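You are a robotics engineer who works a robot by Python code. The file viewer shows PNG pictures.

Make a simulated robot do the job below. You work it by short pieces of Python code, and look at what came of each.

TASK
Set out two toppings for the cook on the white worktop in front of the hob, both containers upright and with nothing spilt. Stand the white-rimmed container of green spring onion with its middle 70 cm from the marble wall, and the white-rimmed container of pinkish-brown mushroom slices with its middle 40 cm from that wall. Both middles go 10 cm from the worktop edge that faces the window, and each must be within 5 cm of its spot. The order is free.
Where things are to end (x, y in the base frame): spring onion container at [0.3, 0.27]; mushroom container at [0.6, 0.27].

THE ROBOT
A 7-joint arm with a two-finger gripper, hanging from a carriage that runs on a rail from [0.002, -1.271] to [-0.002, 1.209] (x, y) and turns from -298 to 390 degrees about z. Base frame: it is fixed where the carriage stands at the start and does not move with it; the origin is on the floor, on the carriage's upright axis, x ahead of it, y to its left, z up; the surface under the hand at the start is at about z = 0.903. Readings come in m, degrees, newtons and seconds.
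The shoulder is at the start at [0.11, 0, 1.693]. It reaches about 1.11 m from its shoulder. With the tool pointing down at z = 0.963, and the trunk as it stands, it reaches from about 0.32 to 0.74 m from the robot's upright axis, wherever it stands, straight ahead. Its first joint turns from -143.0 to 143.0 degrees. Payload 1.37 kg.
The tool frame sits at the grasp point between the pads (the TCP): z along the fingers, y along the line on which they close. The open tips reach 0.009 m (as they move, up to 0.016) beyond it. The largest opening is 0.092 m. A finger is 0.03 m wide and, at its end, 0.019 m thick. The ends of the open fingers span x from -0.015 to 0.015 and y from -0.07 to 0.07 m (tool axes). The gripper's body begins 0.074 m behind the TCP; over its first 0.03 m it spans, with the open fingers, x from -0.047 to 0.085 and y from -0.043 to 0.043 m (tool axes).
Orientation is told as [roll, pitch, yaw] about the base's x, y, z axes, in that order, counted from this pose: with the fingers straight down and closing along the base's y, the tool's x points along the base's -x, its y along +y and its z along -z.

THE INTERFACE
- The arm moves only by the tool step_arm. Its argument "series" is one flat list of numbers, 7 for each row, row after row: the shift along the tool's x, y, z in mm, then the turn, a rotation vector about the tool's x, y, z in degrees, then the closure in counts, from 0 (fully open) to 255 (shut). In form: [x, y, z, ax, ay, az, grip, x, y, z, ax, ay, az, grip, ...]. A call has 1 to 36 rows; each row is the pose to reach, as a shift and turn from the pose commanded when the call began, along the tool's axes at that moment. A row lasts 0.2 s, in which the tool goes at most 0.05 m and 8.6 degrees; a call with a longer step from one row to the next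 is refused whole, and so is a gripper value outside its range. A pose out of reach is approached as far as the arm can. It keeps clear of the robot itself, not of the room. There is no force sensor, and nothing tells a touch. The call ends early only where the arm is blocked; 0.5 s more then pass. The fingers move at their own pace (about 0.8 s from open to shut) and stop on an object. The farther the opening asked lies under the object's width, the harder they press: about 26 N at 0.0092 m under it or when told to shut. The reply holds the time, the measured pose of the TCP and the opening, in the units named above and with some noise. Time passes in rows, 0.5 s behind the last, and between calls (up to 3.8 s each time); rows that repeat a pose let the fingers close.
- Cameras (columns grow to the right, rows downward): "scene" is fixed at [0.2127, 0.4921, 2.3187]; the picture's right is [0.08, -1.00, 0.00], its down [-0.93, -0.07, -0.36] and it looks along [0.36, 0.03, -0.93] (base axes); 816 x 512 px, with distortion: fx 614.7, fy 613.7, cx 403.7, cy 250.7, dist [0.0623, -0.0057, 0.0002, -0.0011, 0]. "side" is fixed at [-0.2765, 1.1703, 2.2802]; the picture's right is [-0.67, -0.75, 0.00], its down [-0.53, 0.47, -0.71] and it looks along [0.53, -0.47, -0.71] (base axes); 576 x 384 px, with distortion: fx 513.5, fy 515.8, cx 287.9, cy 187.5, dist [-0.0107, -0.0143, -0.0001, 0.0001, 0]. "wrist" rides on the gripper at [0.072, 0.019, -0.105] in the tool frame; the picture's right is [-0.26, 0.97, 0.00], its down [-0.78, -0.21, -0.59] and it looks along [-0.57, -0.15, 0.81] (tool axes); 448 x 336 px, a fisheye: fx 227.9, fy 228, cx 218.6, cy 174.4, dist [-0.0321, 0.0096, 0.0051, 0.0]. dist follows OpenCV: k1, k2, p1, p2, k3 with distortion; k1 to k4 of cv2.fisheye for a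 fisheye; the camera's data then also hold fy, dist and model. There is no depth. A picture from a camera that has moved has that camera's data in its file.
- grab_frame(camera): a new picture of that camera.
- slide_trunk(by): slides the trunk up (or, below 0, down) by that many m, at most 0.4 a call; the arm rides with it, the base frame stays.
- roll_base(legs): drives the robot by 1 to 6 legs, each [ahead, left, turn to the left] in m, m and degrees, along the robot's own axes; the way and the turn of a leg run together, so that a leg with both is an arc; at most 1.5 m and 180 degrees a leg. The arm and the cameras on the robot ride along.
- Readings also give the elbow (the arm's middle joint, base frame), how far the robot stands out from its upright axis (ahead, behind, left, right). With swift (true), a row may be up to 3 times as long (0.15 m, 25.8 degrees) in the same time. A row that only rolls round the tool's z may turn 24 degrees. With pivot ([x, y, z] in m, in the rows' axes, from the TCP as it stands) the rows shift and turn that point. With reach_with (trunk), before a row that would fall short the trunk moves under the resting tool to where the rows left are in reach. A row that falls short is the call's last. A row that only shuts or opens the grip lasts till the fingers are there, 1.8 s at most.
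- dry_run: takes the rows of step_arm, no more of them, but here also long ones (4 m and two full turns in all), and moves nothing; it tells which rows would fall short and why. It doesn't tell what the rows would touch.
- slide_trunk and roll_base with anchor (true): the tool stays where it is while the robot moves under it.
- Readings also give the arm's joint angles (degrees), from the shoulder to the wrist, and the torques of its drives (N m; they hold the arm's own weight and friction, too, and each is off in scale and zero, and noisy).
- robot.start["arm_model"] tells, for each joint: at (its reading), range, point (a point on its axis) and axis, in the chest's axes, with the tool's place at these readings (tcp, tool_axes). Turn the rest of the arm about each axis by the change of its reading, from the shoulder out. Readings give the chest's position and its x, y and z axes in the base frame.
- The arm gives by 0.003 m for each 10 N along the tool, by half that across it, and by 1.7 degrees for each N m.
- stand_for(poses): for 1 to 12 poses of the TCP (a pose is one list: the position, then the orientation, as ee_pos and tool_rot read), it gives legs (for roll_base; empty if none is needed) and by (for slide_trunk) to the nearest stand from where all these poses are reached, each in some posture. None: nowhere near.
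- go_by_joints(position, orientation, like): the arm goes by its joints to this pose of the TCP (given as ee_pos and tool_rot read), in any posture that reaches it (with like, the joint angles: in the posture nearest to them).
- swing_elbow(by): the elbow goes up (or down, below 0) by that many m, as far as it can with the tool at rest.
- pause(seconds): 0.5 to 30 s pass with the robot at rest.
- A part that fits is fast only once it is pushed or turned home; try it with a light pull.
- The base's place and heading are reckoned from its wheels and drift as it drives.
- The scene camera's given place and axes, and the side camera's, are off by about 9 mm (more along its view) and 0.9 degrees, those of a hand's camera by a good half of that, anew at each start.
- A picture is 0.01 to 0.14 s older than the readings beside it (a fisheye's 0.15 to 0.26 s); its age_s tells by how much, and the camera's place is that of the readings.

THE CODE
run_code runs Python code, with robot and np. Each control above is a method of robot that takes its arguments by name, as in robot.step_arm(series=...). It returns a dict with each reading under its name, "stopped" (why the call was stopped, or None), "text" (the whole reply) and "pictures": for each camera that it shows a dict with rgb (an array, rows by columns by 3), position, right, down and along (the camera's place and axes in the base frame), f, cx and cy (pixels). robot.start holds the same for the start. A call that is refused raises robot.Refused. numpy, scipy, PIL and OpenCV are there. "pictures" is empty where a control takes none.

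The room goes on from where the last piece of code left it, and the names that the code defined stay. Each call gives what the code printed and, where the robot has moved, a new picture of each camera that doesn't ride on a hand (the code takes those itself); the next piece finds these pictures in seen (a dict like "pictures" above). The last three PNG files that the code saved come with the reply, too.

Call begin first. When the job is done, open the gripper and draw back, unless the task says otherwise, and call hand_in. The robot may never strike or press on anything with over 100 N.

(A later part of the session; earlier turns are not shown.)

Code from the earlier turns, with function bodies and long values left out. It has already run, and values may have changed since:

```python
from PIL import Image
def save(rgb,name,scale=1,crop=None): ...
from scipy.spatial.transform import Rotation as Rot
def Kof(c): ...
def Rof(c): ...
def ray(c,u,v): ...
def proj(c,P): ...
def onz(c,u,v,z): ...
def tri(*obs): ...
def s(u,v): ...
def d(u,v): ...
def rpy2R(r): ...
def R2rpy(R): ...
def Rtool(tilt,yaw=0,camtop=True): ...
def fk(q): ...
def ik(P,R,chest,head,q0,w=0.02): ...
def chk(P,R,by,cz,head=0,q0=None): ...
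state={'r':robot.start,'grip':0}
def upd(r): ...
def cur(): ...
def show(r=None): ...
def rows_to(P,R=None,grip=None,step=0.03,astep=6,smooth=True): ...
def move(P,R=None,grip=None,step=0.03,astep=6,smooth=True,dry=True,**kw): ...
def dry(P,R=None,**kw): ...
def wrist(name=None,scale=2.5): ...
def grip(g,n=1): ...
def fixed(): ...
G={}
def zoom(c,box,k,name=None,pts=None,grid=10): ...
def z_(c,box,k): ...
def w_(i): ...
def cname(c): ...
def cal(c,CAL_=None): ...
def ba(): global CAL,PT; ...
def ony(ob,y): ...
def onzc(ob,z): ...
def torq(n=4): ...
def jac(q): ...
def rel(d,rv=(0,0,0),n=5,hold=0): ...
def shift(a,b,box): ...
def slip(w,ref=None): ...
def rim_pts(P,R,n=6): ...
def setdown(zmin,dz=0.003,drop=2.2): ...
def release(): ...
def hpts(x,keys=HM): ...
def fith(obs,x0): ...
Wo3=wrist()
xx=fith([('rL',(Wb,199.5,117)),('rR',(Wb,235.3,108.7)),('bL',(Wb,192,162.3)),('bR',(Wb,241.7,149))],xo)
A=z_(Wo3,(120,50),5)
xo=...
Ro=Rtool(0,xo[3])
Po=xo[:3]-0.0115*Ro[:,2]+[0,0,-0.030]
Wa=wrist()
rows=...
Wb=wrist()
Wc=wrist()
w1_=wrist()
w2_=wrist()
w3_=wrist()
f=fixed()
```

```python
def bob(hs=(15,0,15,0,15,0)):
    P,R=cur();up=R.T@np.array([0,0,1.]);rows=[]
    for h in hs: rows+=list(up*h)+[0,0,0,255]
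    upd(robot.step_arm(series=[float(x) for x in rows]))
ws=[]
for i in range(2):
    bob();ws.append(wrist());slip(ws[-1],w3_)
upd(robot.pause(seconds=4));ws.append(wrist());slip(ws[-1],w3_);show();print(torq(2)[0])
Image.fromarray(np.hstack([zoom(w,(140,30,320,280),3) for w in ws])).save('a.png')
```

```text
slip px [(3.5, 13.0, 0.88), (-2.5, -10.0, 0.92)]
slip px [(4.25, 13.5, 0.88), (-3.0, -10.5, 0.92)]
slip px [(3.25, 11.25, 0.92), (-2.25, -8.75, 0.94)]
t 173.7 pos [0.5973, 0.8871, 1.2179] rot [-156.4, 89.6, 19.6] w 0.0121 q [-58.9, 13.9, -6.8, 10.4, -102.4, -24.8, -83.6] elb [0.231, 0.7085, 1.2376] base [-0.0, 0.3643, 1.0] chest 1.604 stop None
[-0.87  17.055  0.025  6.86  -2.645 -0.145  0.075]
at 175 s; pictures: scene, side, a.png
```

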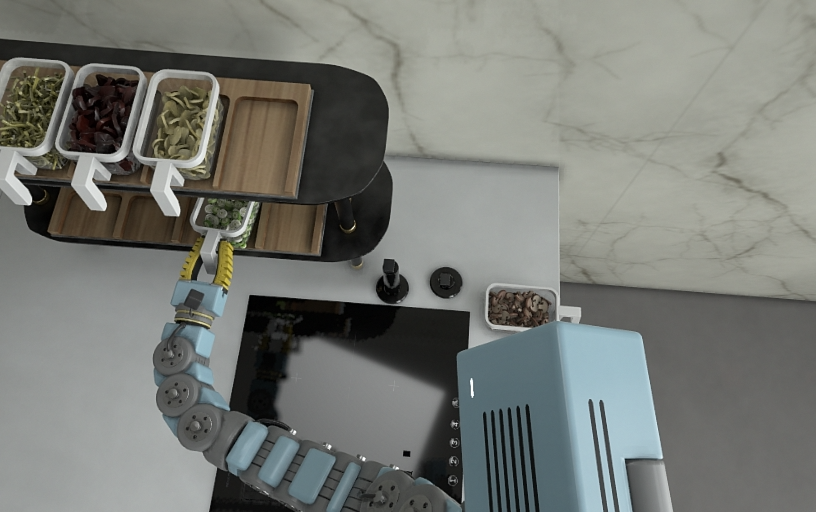

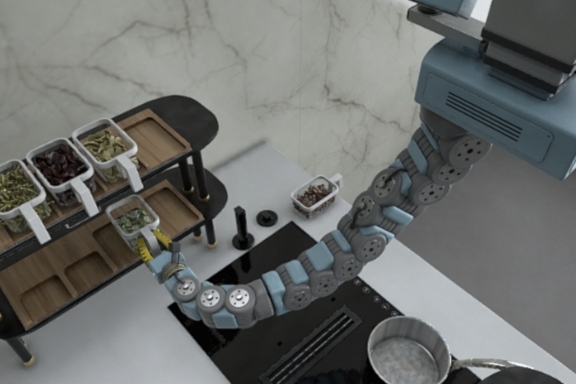

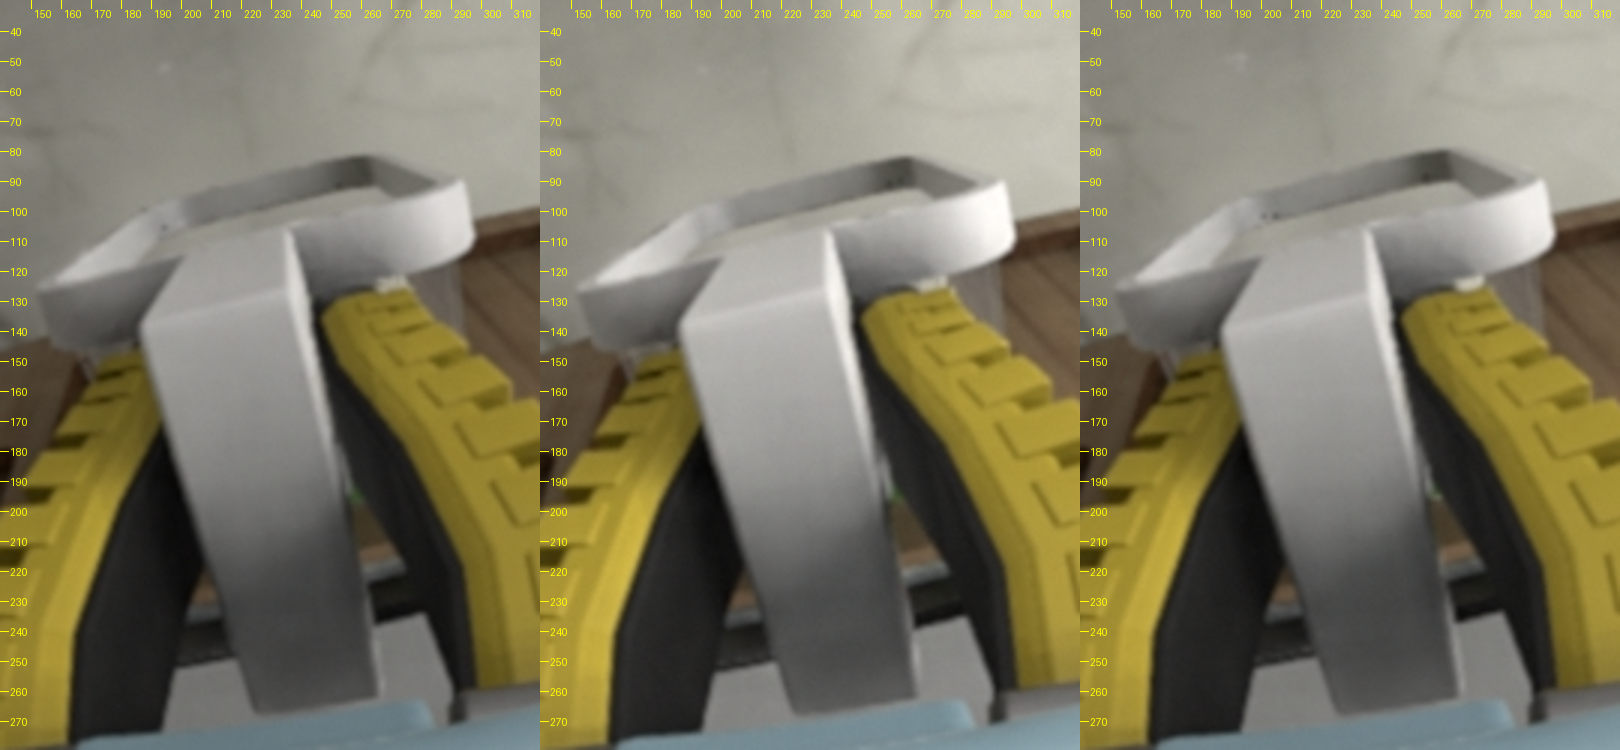

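```python
move((0.596,0.888,1.1925),Ro,step=0.005);slip(wrist());print(state['r']['joint torques'])
release();slip(wrist())
move((0.596,0.888,1.203),Ro,step=0.005);move((0.596,0.888,1.2138),Ro,step=0.005)
T0=torq(4)[0];J=jac(state['r']['joint angles']);dT=np.array([-1.295,23.08,0.36,11.525,-3.995,-0.39,0.07])-T0
print(T0,dT);print(J[:,[2,4]].T)
a=J[:,2]-0.095*J[:,4];print('weight per joint',dT/a)
move((0.52,0.893,1.205),Ro,step=0.02)
Wo3=wrist();zoom(cal(Wo3),(120,50,330,270),5,'a.png',pts=hpts(xo))
```

```text
t 176.4 pos [0.5948, 0.8887, 1.1914] rot [-12.2, 89.8, 163.6] w 0.0114 q [-59.6, 14.4, -6.3, 8.6, -102.2, -25.2, -78.2] elb [0.2284, 0.7129, 1.2375] base [-0.0, 0.3643, 1.0] chest 1.6041 stop None
slip px [(1.75, -0.25, 0.99), (-1.0, 1.25, 0.99)]
[-0.76, 5.52, -0.77, -2.58, -0.79, 1.51, 0.31]
t 179.5 pos [0.5959, 0.8878, 1.1897] rot [-36.7, 89.7, 139.2] w 0.0565 q [-59.7, 14.4, -6.2, 8.5, -102.1, -25.1, -77.6] elb [0.2312, 0.7136, 1.2337] base [-0.0, 0.3643, 1.0] chest 1.604 stop None
slip px [(1.5, -3.0, 0.99), (-3.5, -5.0, 0.99)]
t 180.9 pos [0.595, 0.8878, 1.2025] rot [52.6, 89.5, -131.4] w 0.0565 q [-59.3, 14.1, -6.6, 9.6, -101.9, -25.0, -81.6] elb [0.2283, 0.7118, 1.2353] base [-0.0, 0.3643, 1.0] chest 1.604 stop None
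t 182.1 pos [0.5952, 0.8889, 1.2145] rot [-101.0, 89.7, 74.6] w 0.0565 q [-59.2, 14.1, -6.8, 10.0, -101.9, -25.1, -82.8] elb [0.227, 0.7147, 1.2375] base [-0.0, 0.3643, 1.0] chest 1.604 stop None
[-1.0175 17.655  -0.4525  6.4975 -2.845  -0.09    0.0575] [-0.2775  5.425   0.8125  5.0275 -1.15   -0.3     0.0125]
[[ 0.      1.8974  0.2691  1.1119 -0.2964 -0.0781 -0.0001]
 [-0.     -1.5315 -1.2718 -1.4407  0.9316  0.365  -0.095 ]]
weight per joint [-3.0955e+13  2.6556e+00  2.0839e+00  4.0261e+00  2.9878e+00  2.6607e+00
  1.3931e+00]
t 185.6 pos [0.5198, 0.8917, 1.2031] rot [63.7, 89.6, -120.2] w 0.0565 q [-63.7, 12.2, -9.0, 11.8, -105.0, -26.9, -85.5] elb [0.1712, 0.7031, 1.2221] base [-0.0, 0.3643, 1.0] chest 1.604 stop None
at 186 s; pictures: scene, side, a.png
```

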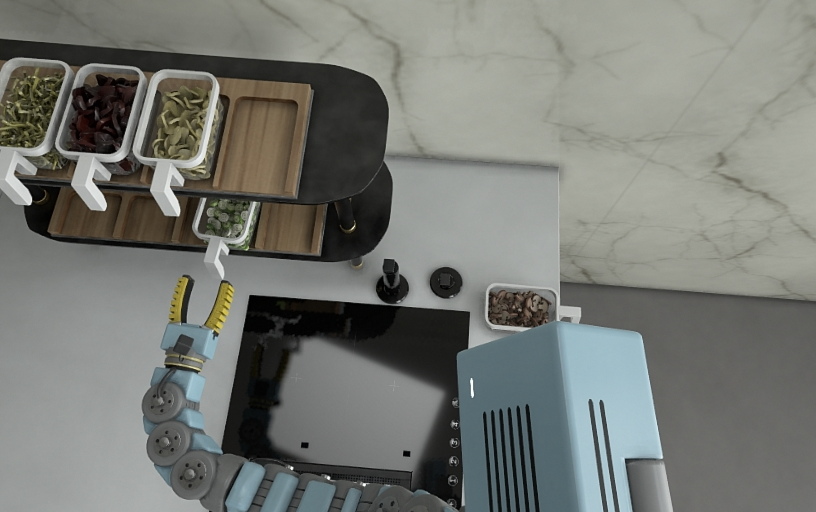

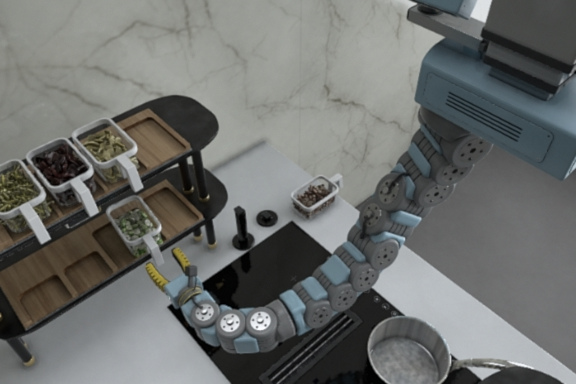

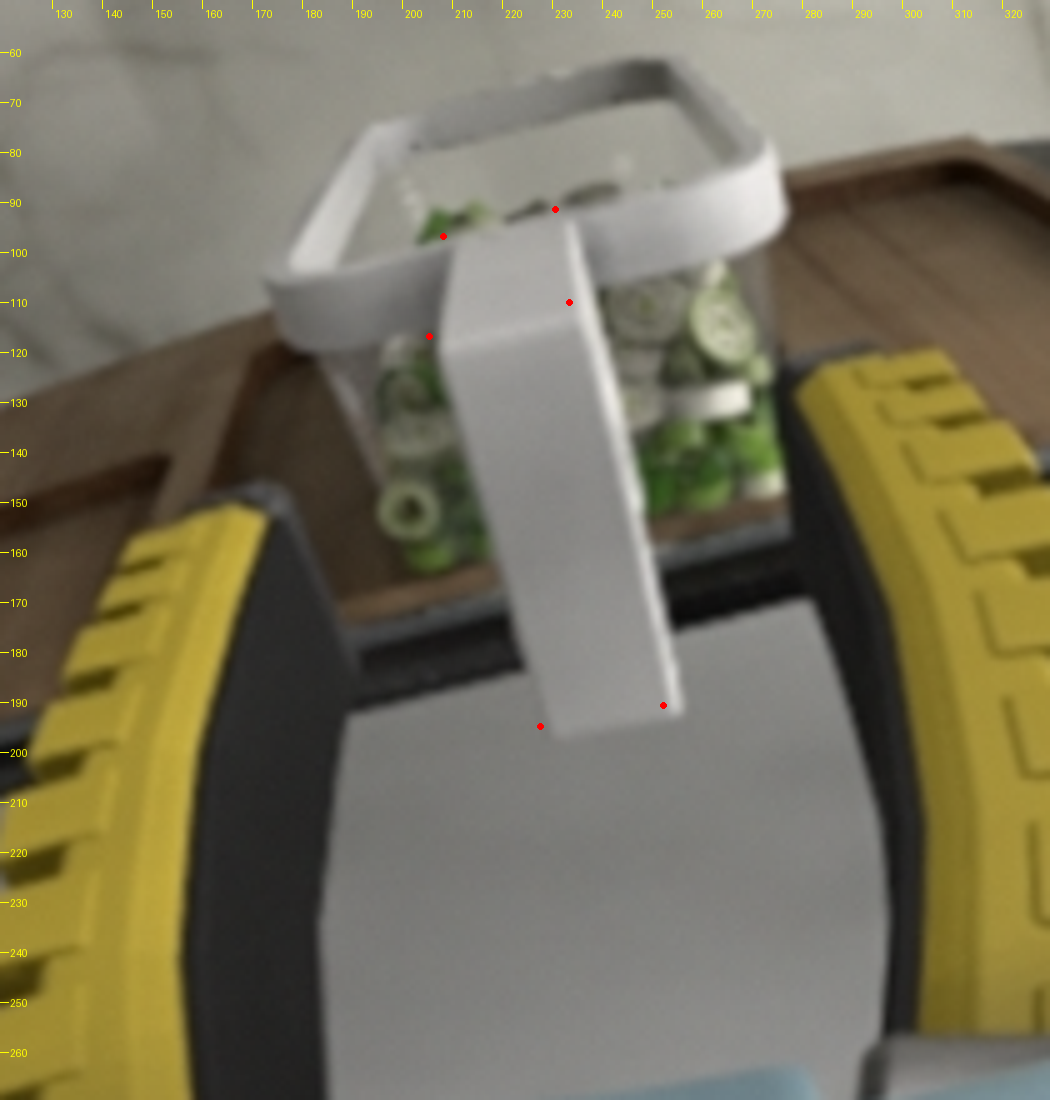

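```python
A=z_(Wo3,(120,50),5)
xo=fith([('rL',A(456,244)),('rR',A(566,218)),('bL',A(440,350)),('bR',A(577,314)),('tL',A(553,740)),('tR',A(678,715))],xo)
move((0.44,0.89,1.21),Rtool(0,0),step=0.025)
ims=[]
for g in (75,55,30):
    grip(g);f=fixed();w=wrist();G[g]=(f,w,cur())
    P,R=cur()
    ims.append(zoom(cal(f['scene']),(150,300,240,390),6,pts=[P+R@np.array([.015,y,z]) for y in (-.035,.035) for z in (.01,-.01,-.03,-.05)]))
Image.fromarray(np.hstack(ims)).save('a.png')
w=G[55][1];P,R=G[55][2]
zoom(cal(w),(100,90,370,290),5,'b.png',pts=[P+R@np.array([x,y,z]) for x in (.015,-.015) for y in (-.036,.036) for z in (.01,-.01,-.03)])
```

```text
[ 0.6066  0.8848  1.2214 -4.3493] [-0.6  0.2  0.1 -0.1  0.3 -0.4  1.1  0.2 -0.4 -0.4 -0.8  0.5]
t 187.0 pos [0.4411, 0.8907, 1.211] rot [-115.6, 89.5, 64.0] w 0.0565 q [-69.6, 9.6, -11.2, 15.0, -109.6, -27.3, -90.4] elb [0.1087, 0.6786, 1.2099] base [-0.0, 0.3643, 1.0] chest 1.604 stop None
t 187.7 pos [0.4405, 0.8898, 1.2118] rot [-118.5, 89.6, 61.6] w 0.0658 q [-69.6, 9.5, -11.2, 15.2, -109.6, -27.1, -90.7] elb [0.1078, 0.6747, 1.2086] base [-0.0, 0.3643, 1.0] chest 1.604 stop None
t 188.2 pos [0.4406, 0.8897, 1.2118] rot [-119.6, 89.6, 60.5] w 0.0723 q [-69.6, 9.5, -11.2, 15.2, -109.6, -27.1, -90.7] elb [0.1078, 0.6747, 1.2086] base [-0.0, 0.3643, 1.0] chest 1.604 stop None
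t 188.8 pos [0.4406, 0.8896, 1.2118] rot [-120.2, 89.7, 59.9] w 0.0809 q [-69.6, 9.5, -11.2, 15.2, -109.6, -27.1, -90.7] elb [0.1078, 0.6747, 1.2086] base [-0.0, 0.3643, 1.0] chest 1.604 stop None
at 189 s; pictures: scene, side, a.png, b.png
```

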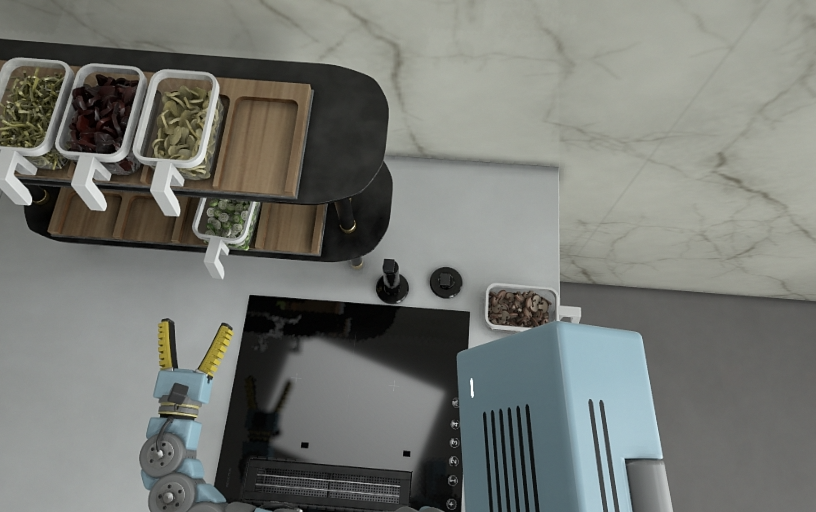

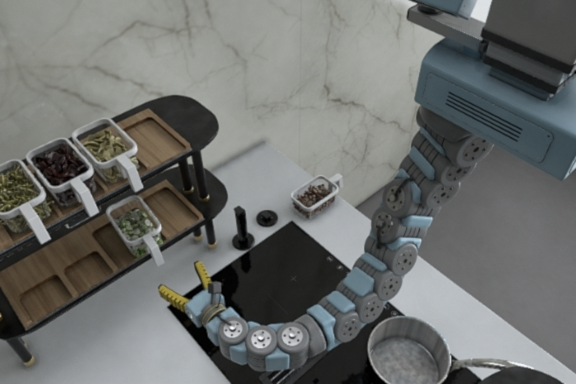

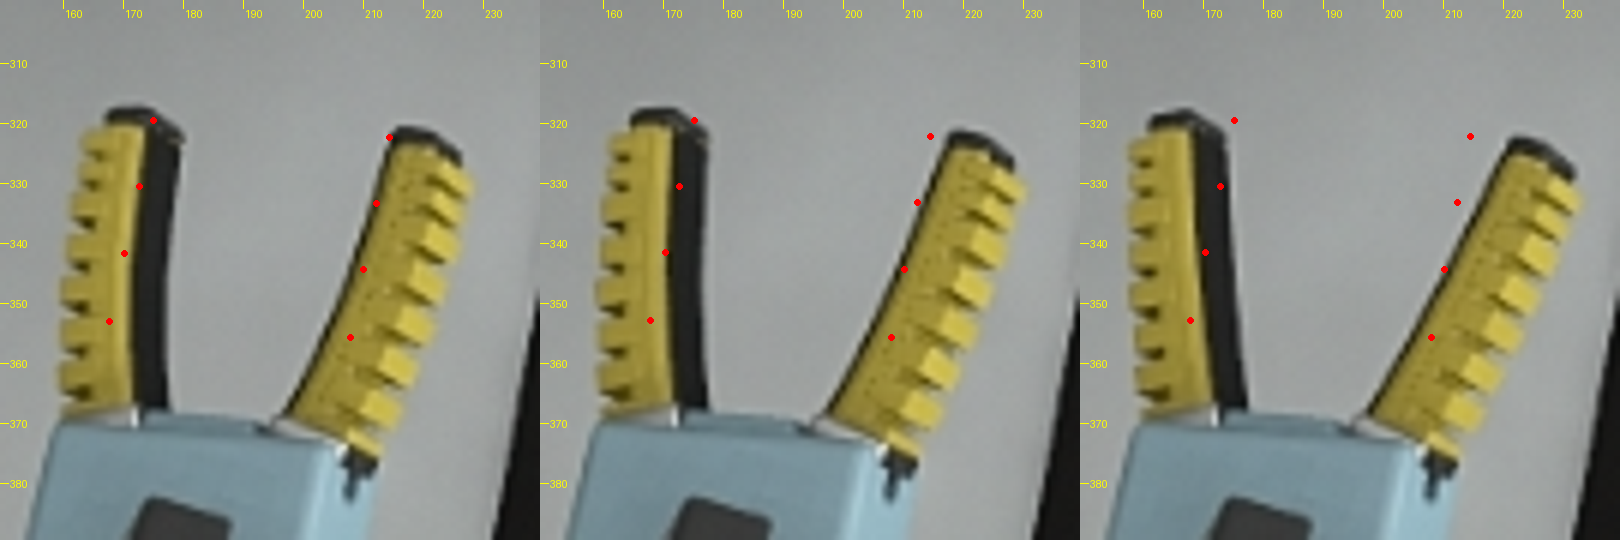

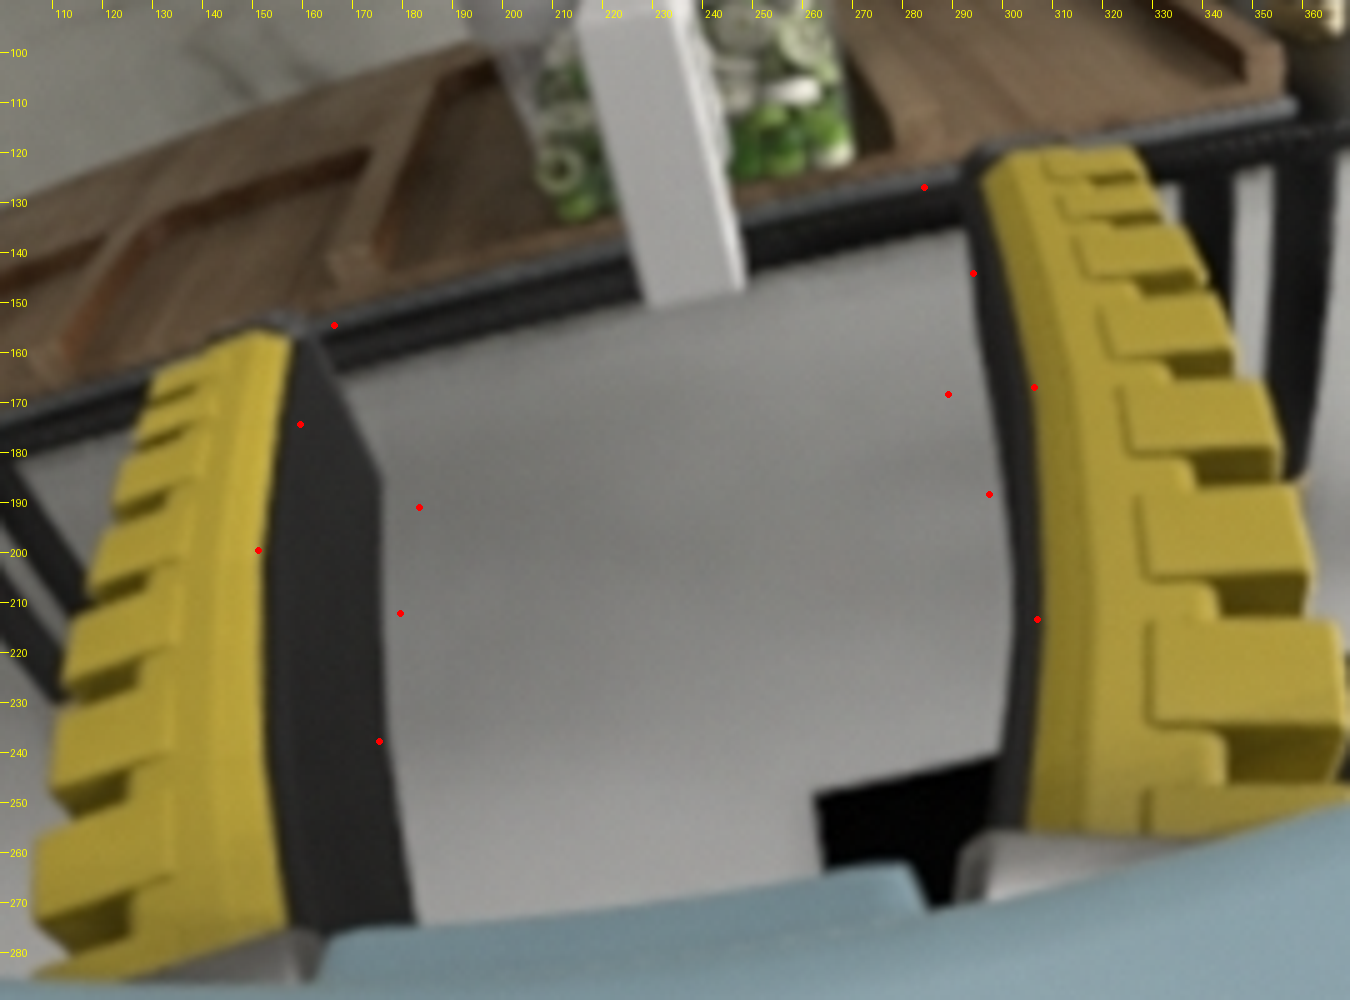

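```python
def RH(t,yaw): return Rtool(t,yaw)@Rot.from_euler('z',90,degrees=True).as_matrix()
grip(0)
Rv=RH(7,xo[3])
def hw(X,Y,Z,x=None):
    x=xo if x is None else x
    return x[:3]+Rot.from_euler('z',x[3],degrees=True).apply([X,Y,Z])
Pv=hw(-0.045,0,-0.0342);print(Pv,Rv)
dry(Pv-0.07*Rv[:,2],Rv,astep=8)
move(Pv-0.07*Rv[:,2],Rv,astep=8)
Wh=wrist();save(Wh['rgb'],'a.png',2.5)
zoom(cal(Wh),(130,40,330,220),5,'b.png',pts=hpts(xo))
```

```text
t 189.4 pos [0.4407, 0.8896, 1.2117] rot [-121.3, 89.6, 58.8] w 0.0919 q [-69.6, 9.5, -11.2, 15.2, -109.6, -27.1, -90.7] elb [0.1078, 0.6747, 1.2086] base [-0.0, 0.3643, 1.0] chest 1.604 stop None
[0.5617 0.8882 1.1872] [[-0.0758 -0.1215  0.9897]
 [-0.9971  0.0092 -0.0753]
 [ 0.     -0.9925 -0.1219]]
every row is in reach
t 193.0 pos [0.4907, 0.8959, 1.1944] rot [-83.0, 0.3, 85.3] w 0.0919 q [-70.2, 12.0, -7.2, 13.7, -94.3, -28.1, -2.7] elb [0.1515, 0.7065, 1.2255] base [-0.0, 0.3643, 1.0] chest 1.604 stop None
at 193 s; pictures: scene, side, a.png, b.png
```

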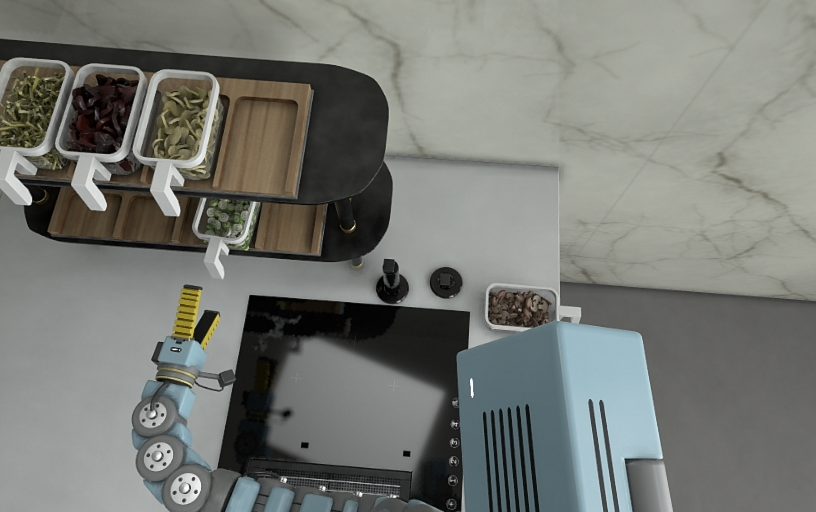

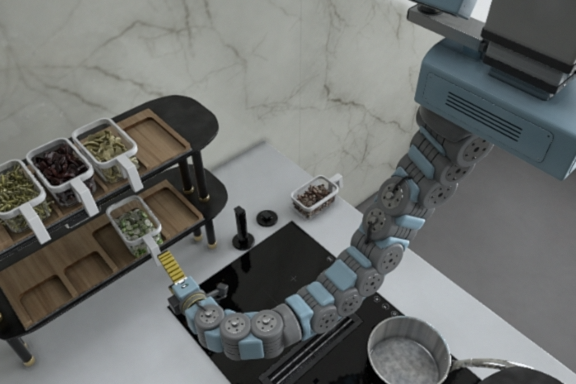

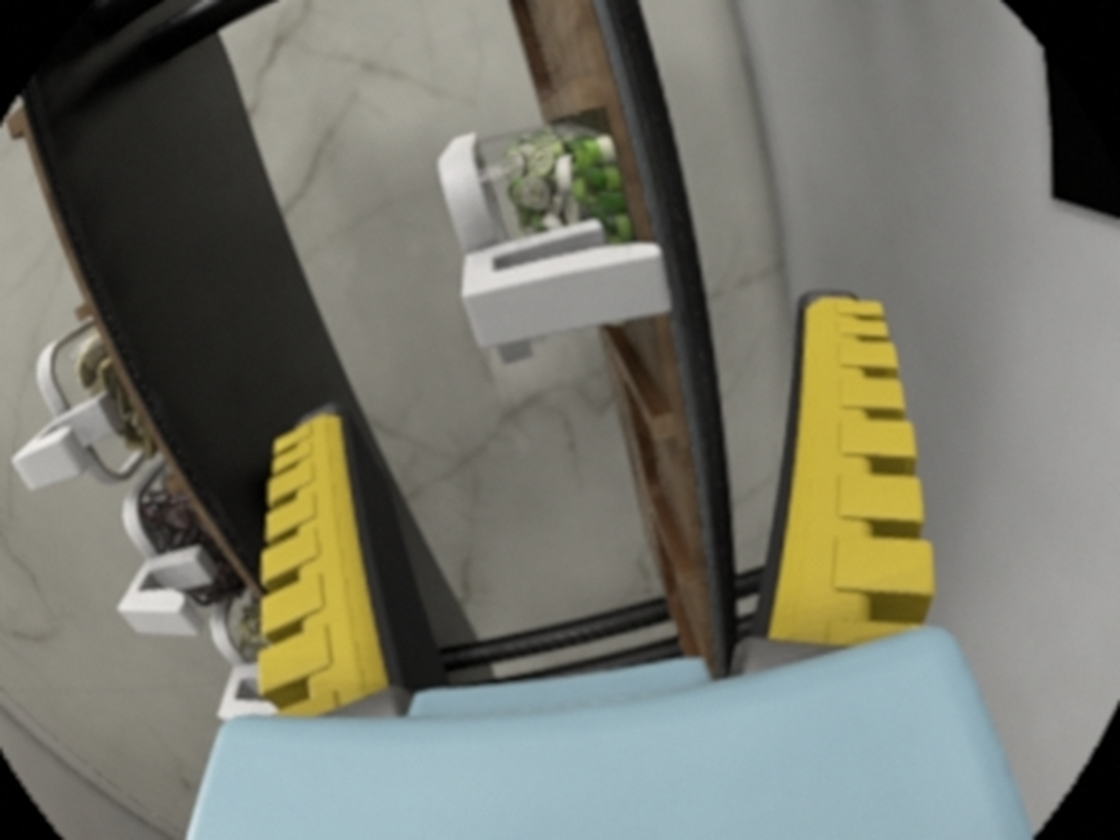

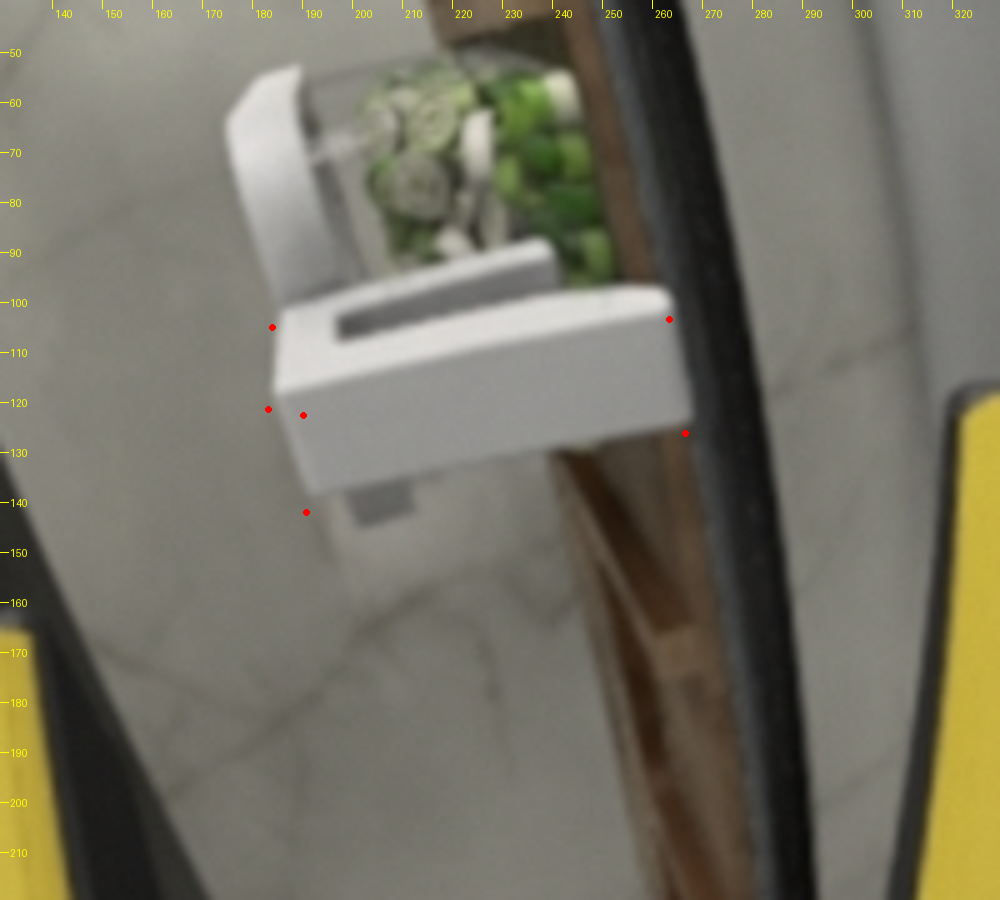

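```python
B=z_(Wh,(130,40),5)
obs=[('rR',B(280,309)),('bR',B(273,393)),('bL',B(310,497)),('tR',B(672,306)),('tL',B(692,421))]
x1=fith(obs,xo)
xo=fith(obs+[('rL',A(456,244)),('rR',A(566,218)),('bL',A(440,350)),('bR',A(577,314)),('tL',A(553,740)),('tR',A(678,715))],xo)
Rv=RH(7,-4.3);Pv=hw(-0.046,0,-0.0342);print(Pv)
move(Pv-0.02*Rv[:,2],Rv,step=0.015)
move(Pv,Rv,step=0.008)
Wa=wrist();zoom(cal(Wa),(100,70,370,290),4,'a.png',pts=hpts(xo))
f=fixed();zoom(f['scene'],(170,200,280,320),7,'b.png');zoom(f['side'],(100,195,210,305),8,'c.png')
```

```text
[ 0.6081  0.8822  1.2198 -5.4541] [-0.8  0.4  0.2  0.2  0.3 -0.2  0.5  0.  -0.4 -0.4]
[ 0.6097  0.8843  1.2199 -4.4294] [-0.2  1.9  0.7  1.   0.7  0.6  0.1  0.8 -0.7  0.3  0.4  0.6  0.6  0.5
  1.5 -0.2  1.6  0.5  0.2 -1.7 -0.7 -0.7]
[0.5639 0.8879 1.1857]
t 194.6 pos [0.5466, 0.8881, 1.1878] rot [-83.0, 0.1, 85.7] w 0.0919 q [-66.8, 12.5, -5.3, 12.8, -91.4, -26.2, -0.6] elb [0.192, 0.7042, 1.2282] base [-0.0, 0.3643, 1.0] chest 1.604 stop None
t 195.9 pos [0.5634, 0.889, 1.1869] rot [-83.0, 0.1, 85.7] w 0.0919 q [-65.8, 13.0, -4.7, 12.2, -90.6, -25.7, 0.5] elb [0.206, 0.7081, 1.2322] base [-0.0, 0.3643, 1.0] chest 1.604 stop None
at 196 s; pictures: scene, side, a.png, b.png, c.png
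```

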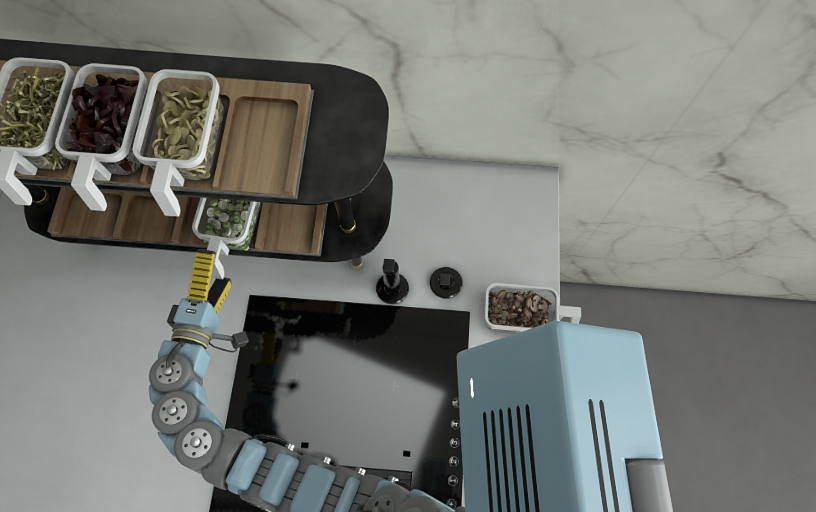

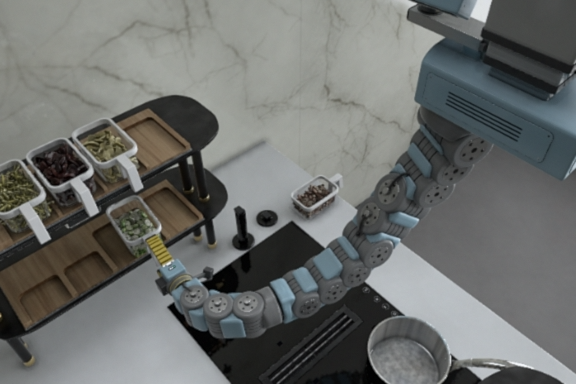

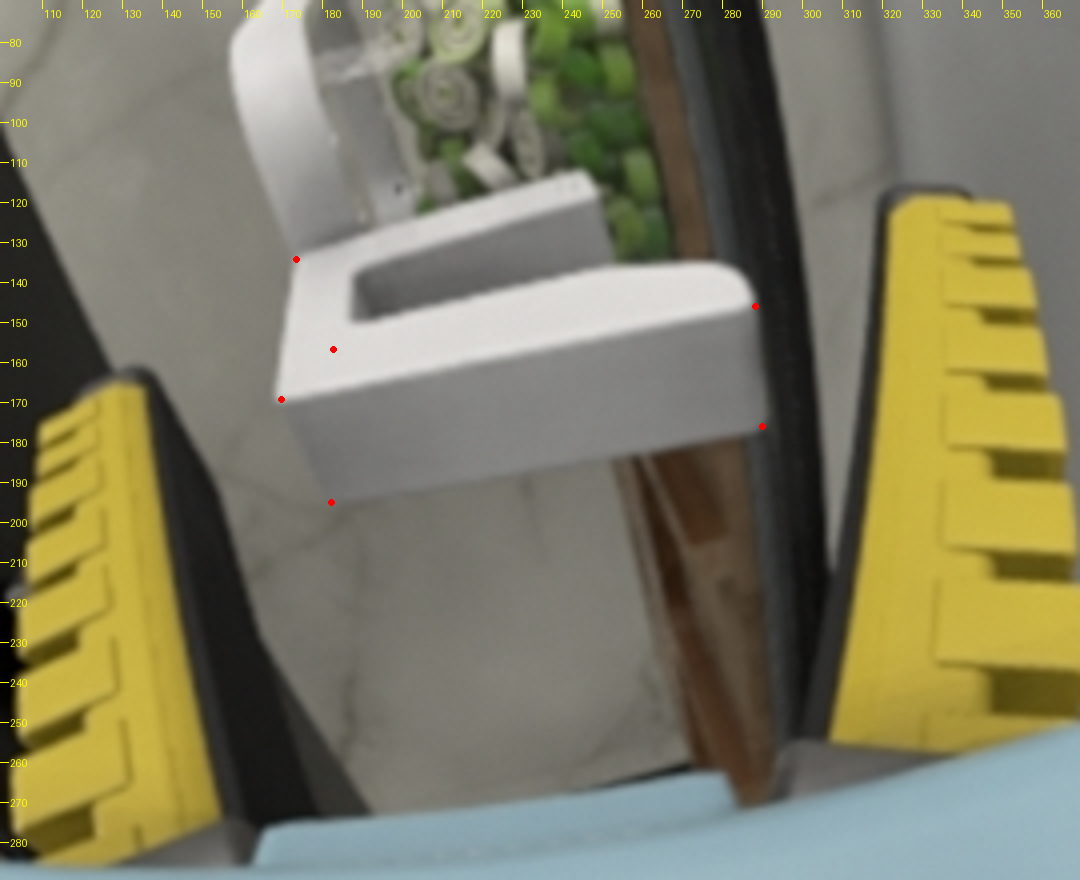

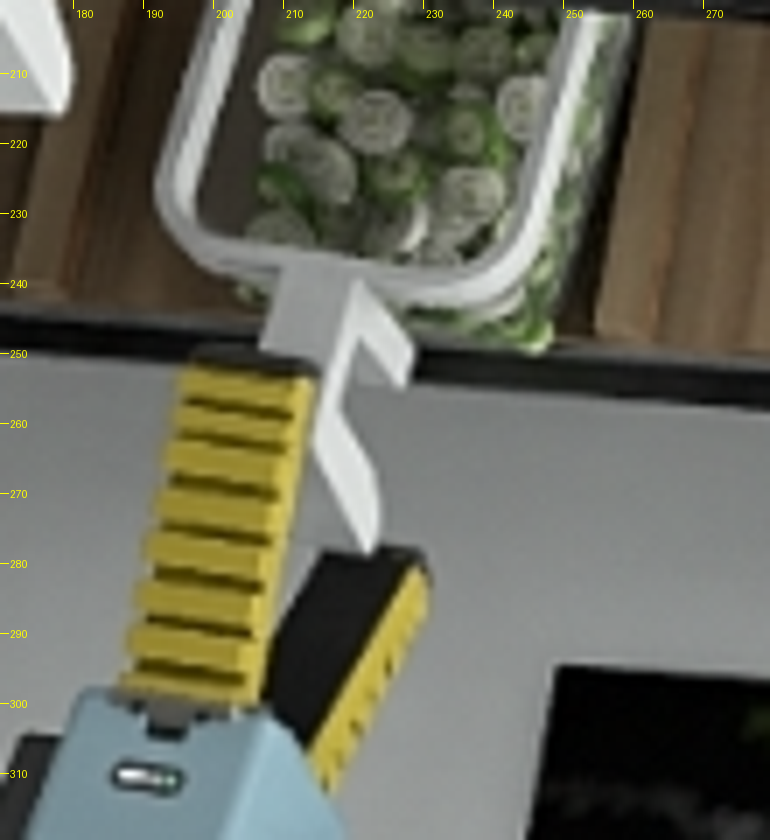

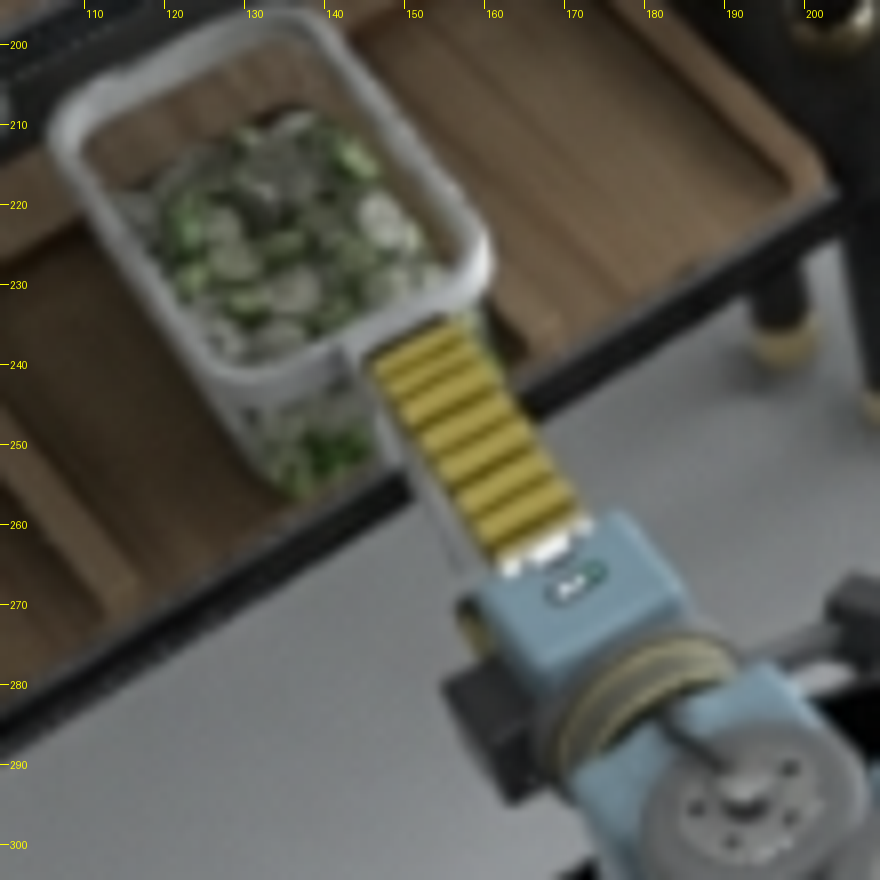

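```python
rows=[]
for g in (25,45,60,70,80,90,100,120,160,255,255): rows+=[0,0,1.5,0,0,0,g]
state['grip']=255;upd(robot.step_arm(series=rows));show();print(state['r']['joint torques'])
Wb=wrist()
BOX=[(150,60,200,110),(225,100,262,132)]
rel((0,0,0.012));Wc=wrist();slip(Wc);print(state['r']['joint torques'])
Image.fromarray(np.hstack([zoom(w,(120,30,340,230),4) for w in (Wb,Wc)])).save('a.png')
```

```text
t 198.6 pos [0.5648, 0.8891, 1.1873] rot [-83.4, -0.4, 85.6] w 0.0664 q [-66.0, 13.1, -4.5, 12.0, -90.7, -25.7, 1.4] elb [0.2078, 0.704, 1.2313] base [-0.0, 0.3643, 1.0] chest 1.604 stop None
[-0.67, 12.06, -0.16, 1.32, -1.82, 0.25, 0.01]
t 199.9 pos [0.5642, 0.888, 1.1986] rot [-82.4, -0.5, 85.5] w 0.0662 q [-65.1, 12.8, -5.1, 13.1, -89.8, -25.7, -2.6] elb [0.2053, 0.7048, 1.2359] base [-0.0, 0.3643, 1.0] chest 1.604 stop None
slip px [(0.5, 0.0, 1.0), (0.25, 0.25, 0.99)]
[-1.05, 22.38, 1.89, 11.88, -4.23, -0.43, 0.05]
at 200 s; pictures: scene, side, a.png
```

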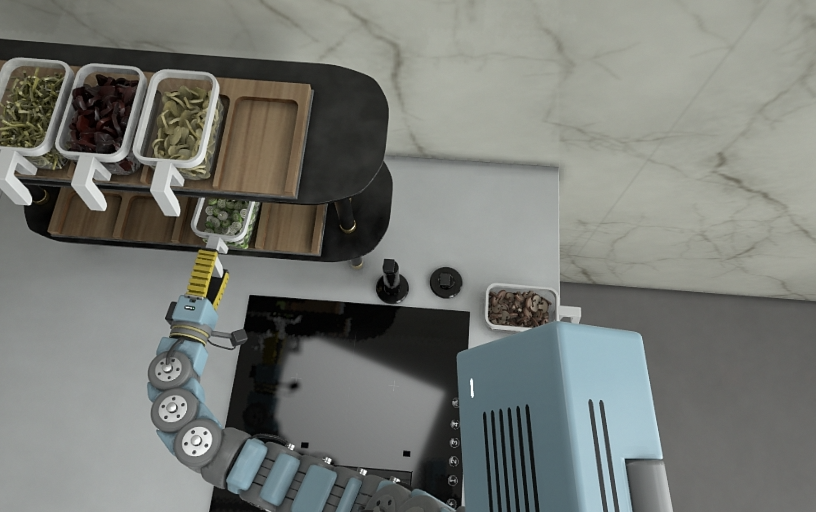

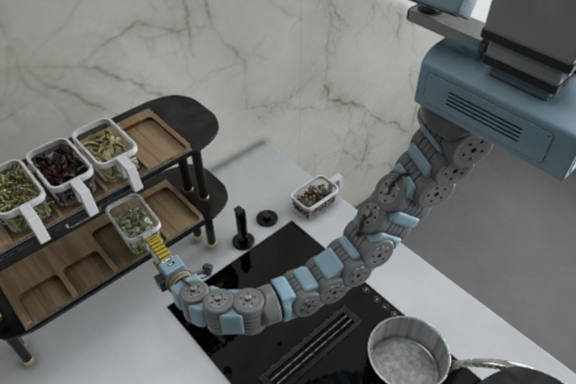

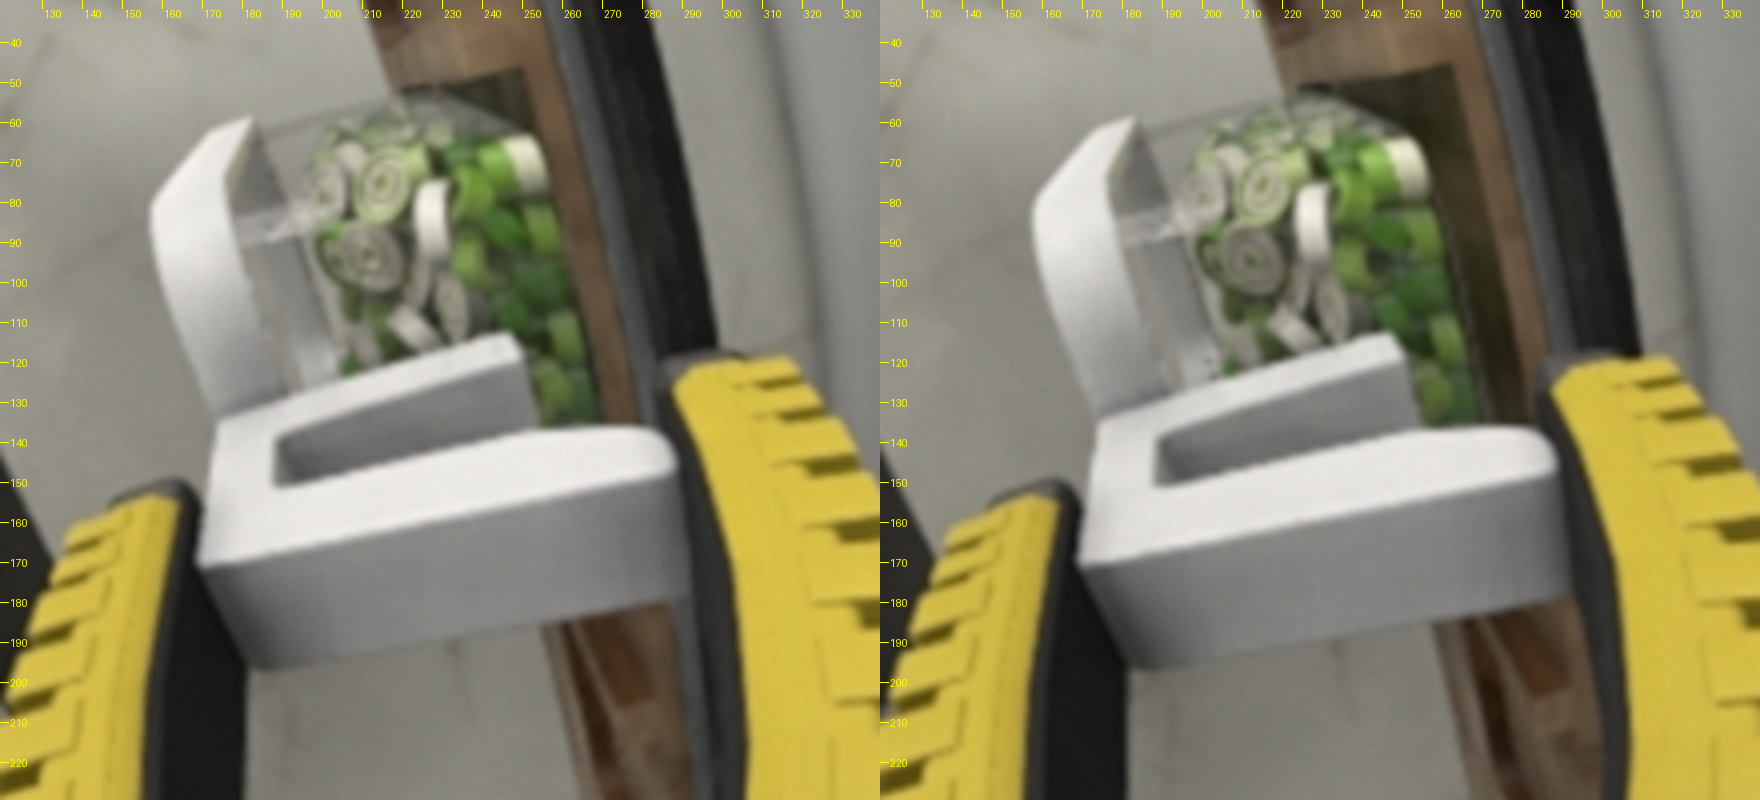

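```python
BOX=[(160,52,200,85),(225,100,262,132),(165,145,200,180)]
rel((0,0,0.008),n=3);upd(robot.pause(seconds=4));slip(wrist())
bob();w=wrist();slip(w);show()
Image.fromarray(np.hstack([zoom(x,(120,30,340,230),4) for x in (Wb,w)])).save('a.png')
```

```text
t 200.8 pos [0.5635, 0.8883, 1.2069] rot [-82.7, -0.1, 85.6] w 0.0662 q [-65.4, 12.8, -5.1, 13.3, -90.1, -25.7, -3.9] elb [0.2056, 0.7059, 1.2351] base [-0.0, 0.3643, 1.0] chest 1.604 stop None
slip px [(0.75, -0.25, 1.0), (0.5, 0.0, 0.98), (0.0, -0.25, 1.0)]
slip px [(0.75, -0.25, 1.0), (0.25, -0.25, 0.98), (0.0, -0.25, 1.0)]
t 206.6 pos [0.5656, 0.8884, 1.2058] rot [-82.9, -0.1, 85.6] w 0.0662 q [-65.8, 12.8, -4.8, 13.3, -90.0, -25.7, -3.5] elb [0.2068, 0.7055, 1.2347] base [-0.0, 0.3643, 1.0] chest 1.604 stop None
at 207 s; pictures: scene, side, a.png
```

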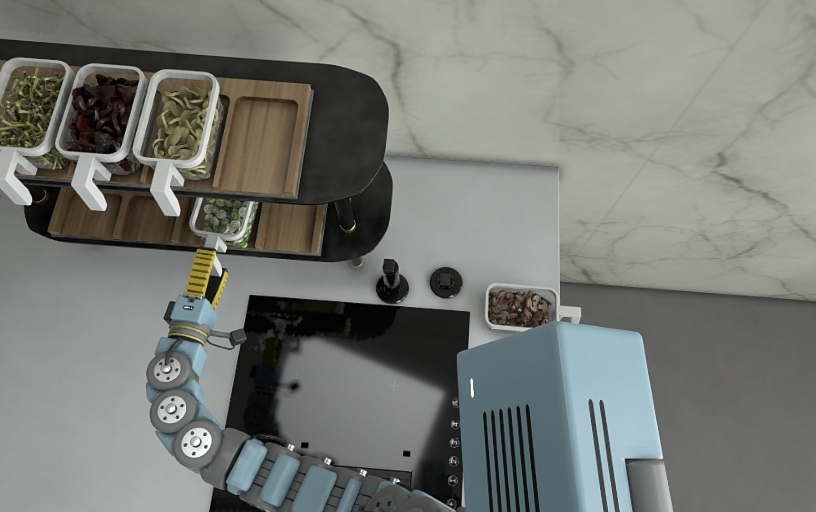

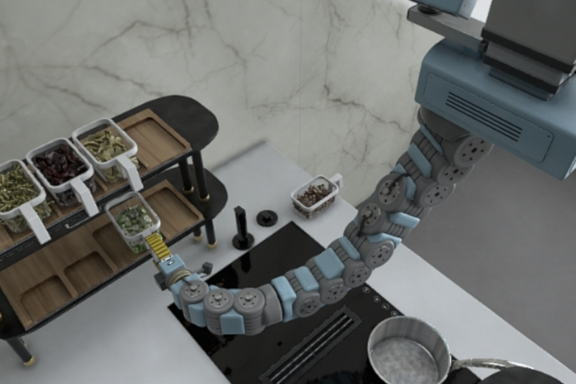

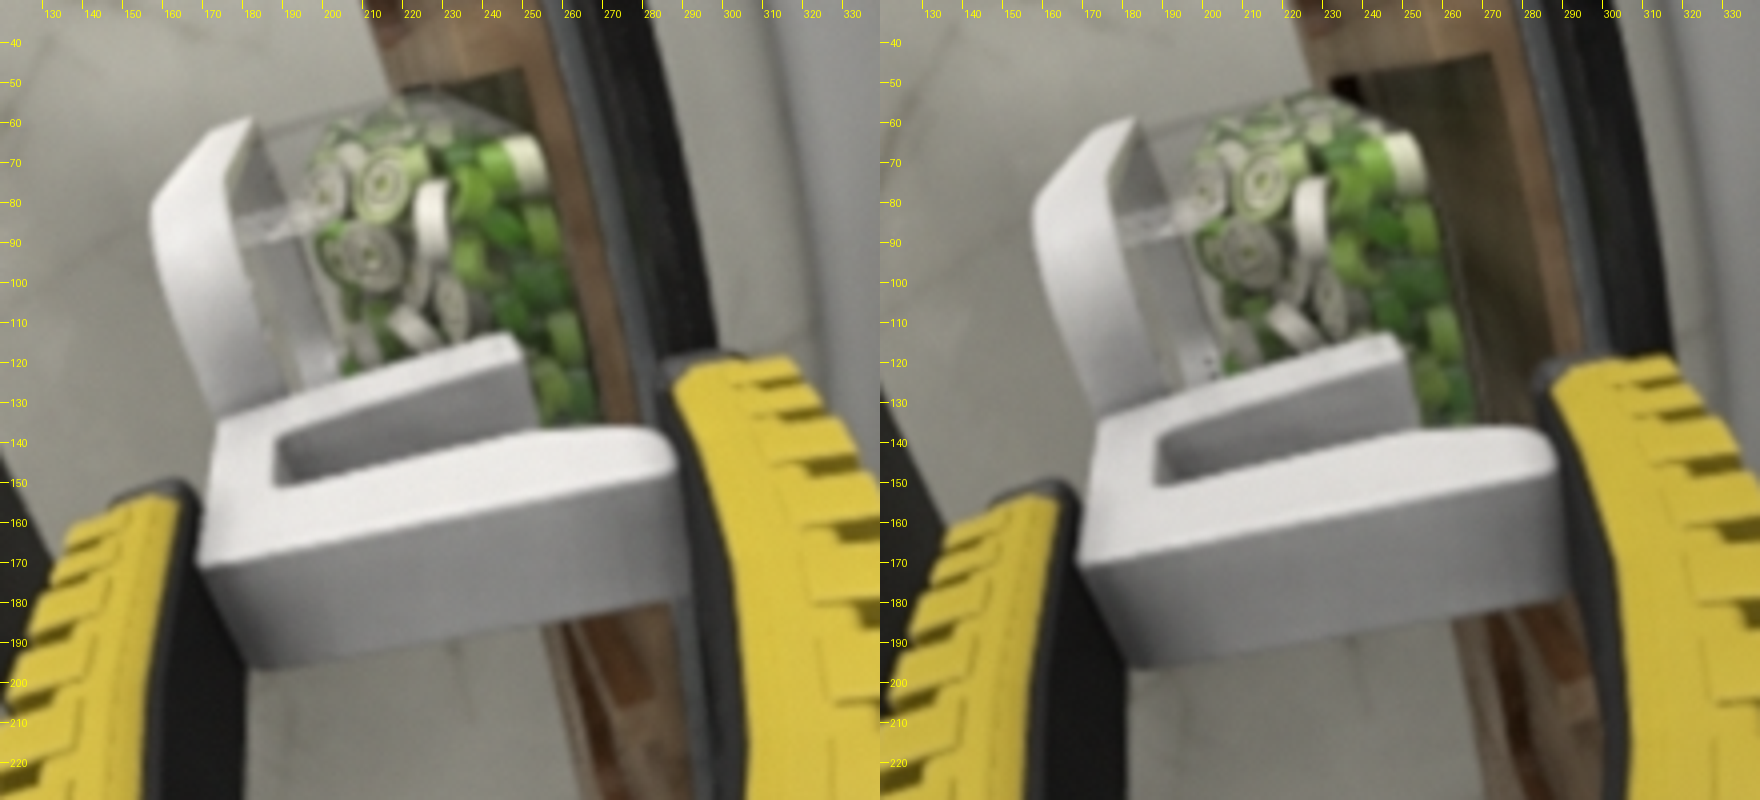

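```python
P,R=cur();u=np.array([np.cos(np.radians(-4.3)),np.sin(np.radians(-4.3)),0])
Pb=np.r_[(P-0.205*u)[:2],1.21]
dry(Pb,Rv,step=0.022)
move(Pb,Rv,step=0.022);w=wrist('a.png',2);slip(w)
```

```text
every row is in reach
t 209.8 pos [0.36, 0.9017, 1.21] rot [-83.0, -0.1, 85.6] w 0.0662 q [-81.5, 11.3, -9.8, 14.9, -99.8, -32.4, -3.8] elb [0.0586, 0.7007, 1.2277] base [-0.0, 0.3643, 1.0] chest 1.604 stop None
slip px [(0.75, -0.25, 0.98), (0.25, 0.0, 0.98), (0.0, -0.25, 1.0)]
at 210 s; pictures: scene, side, a.png
```

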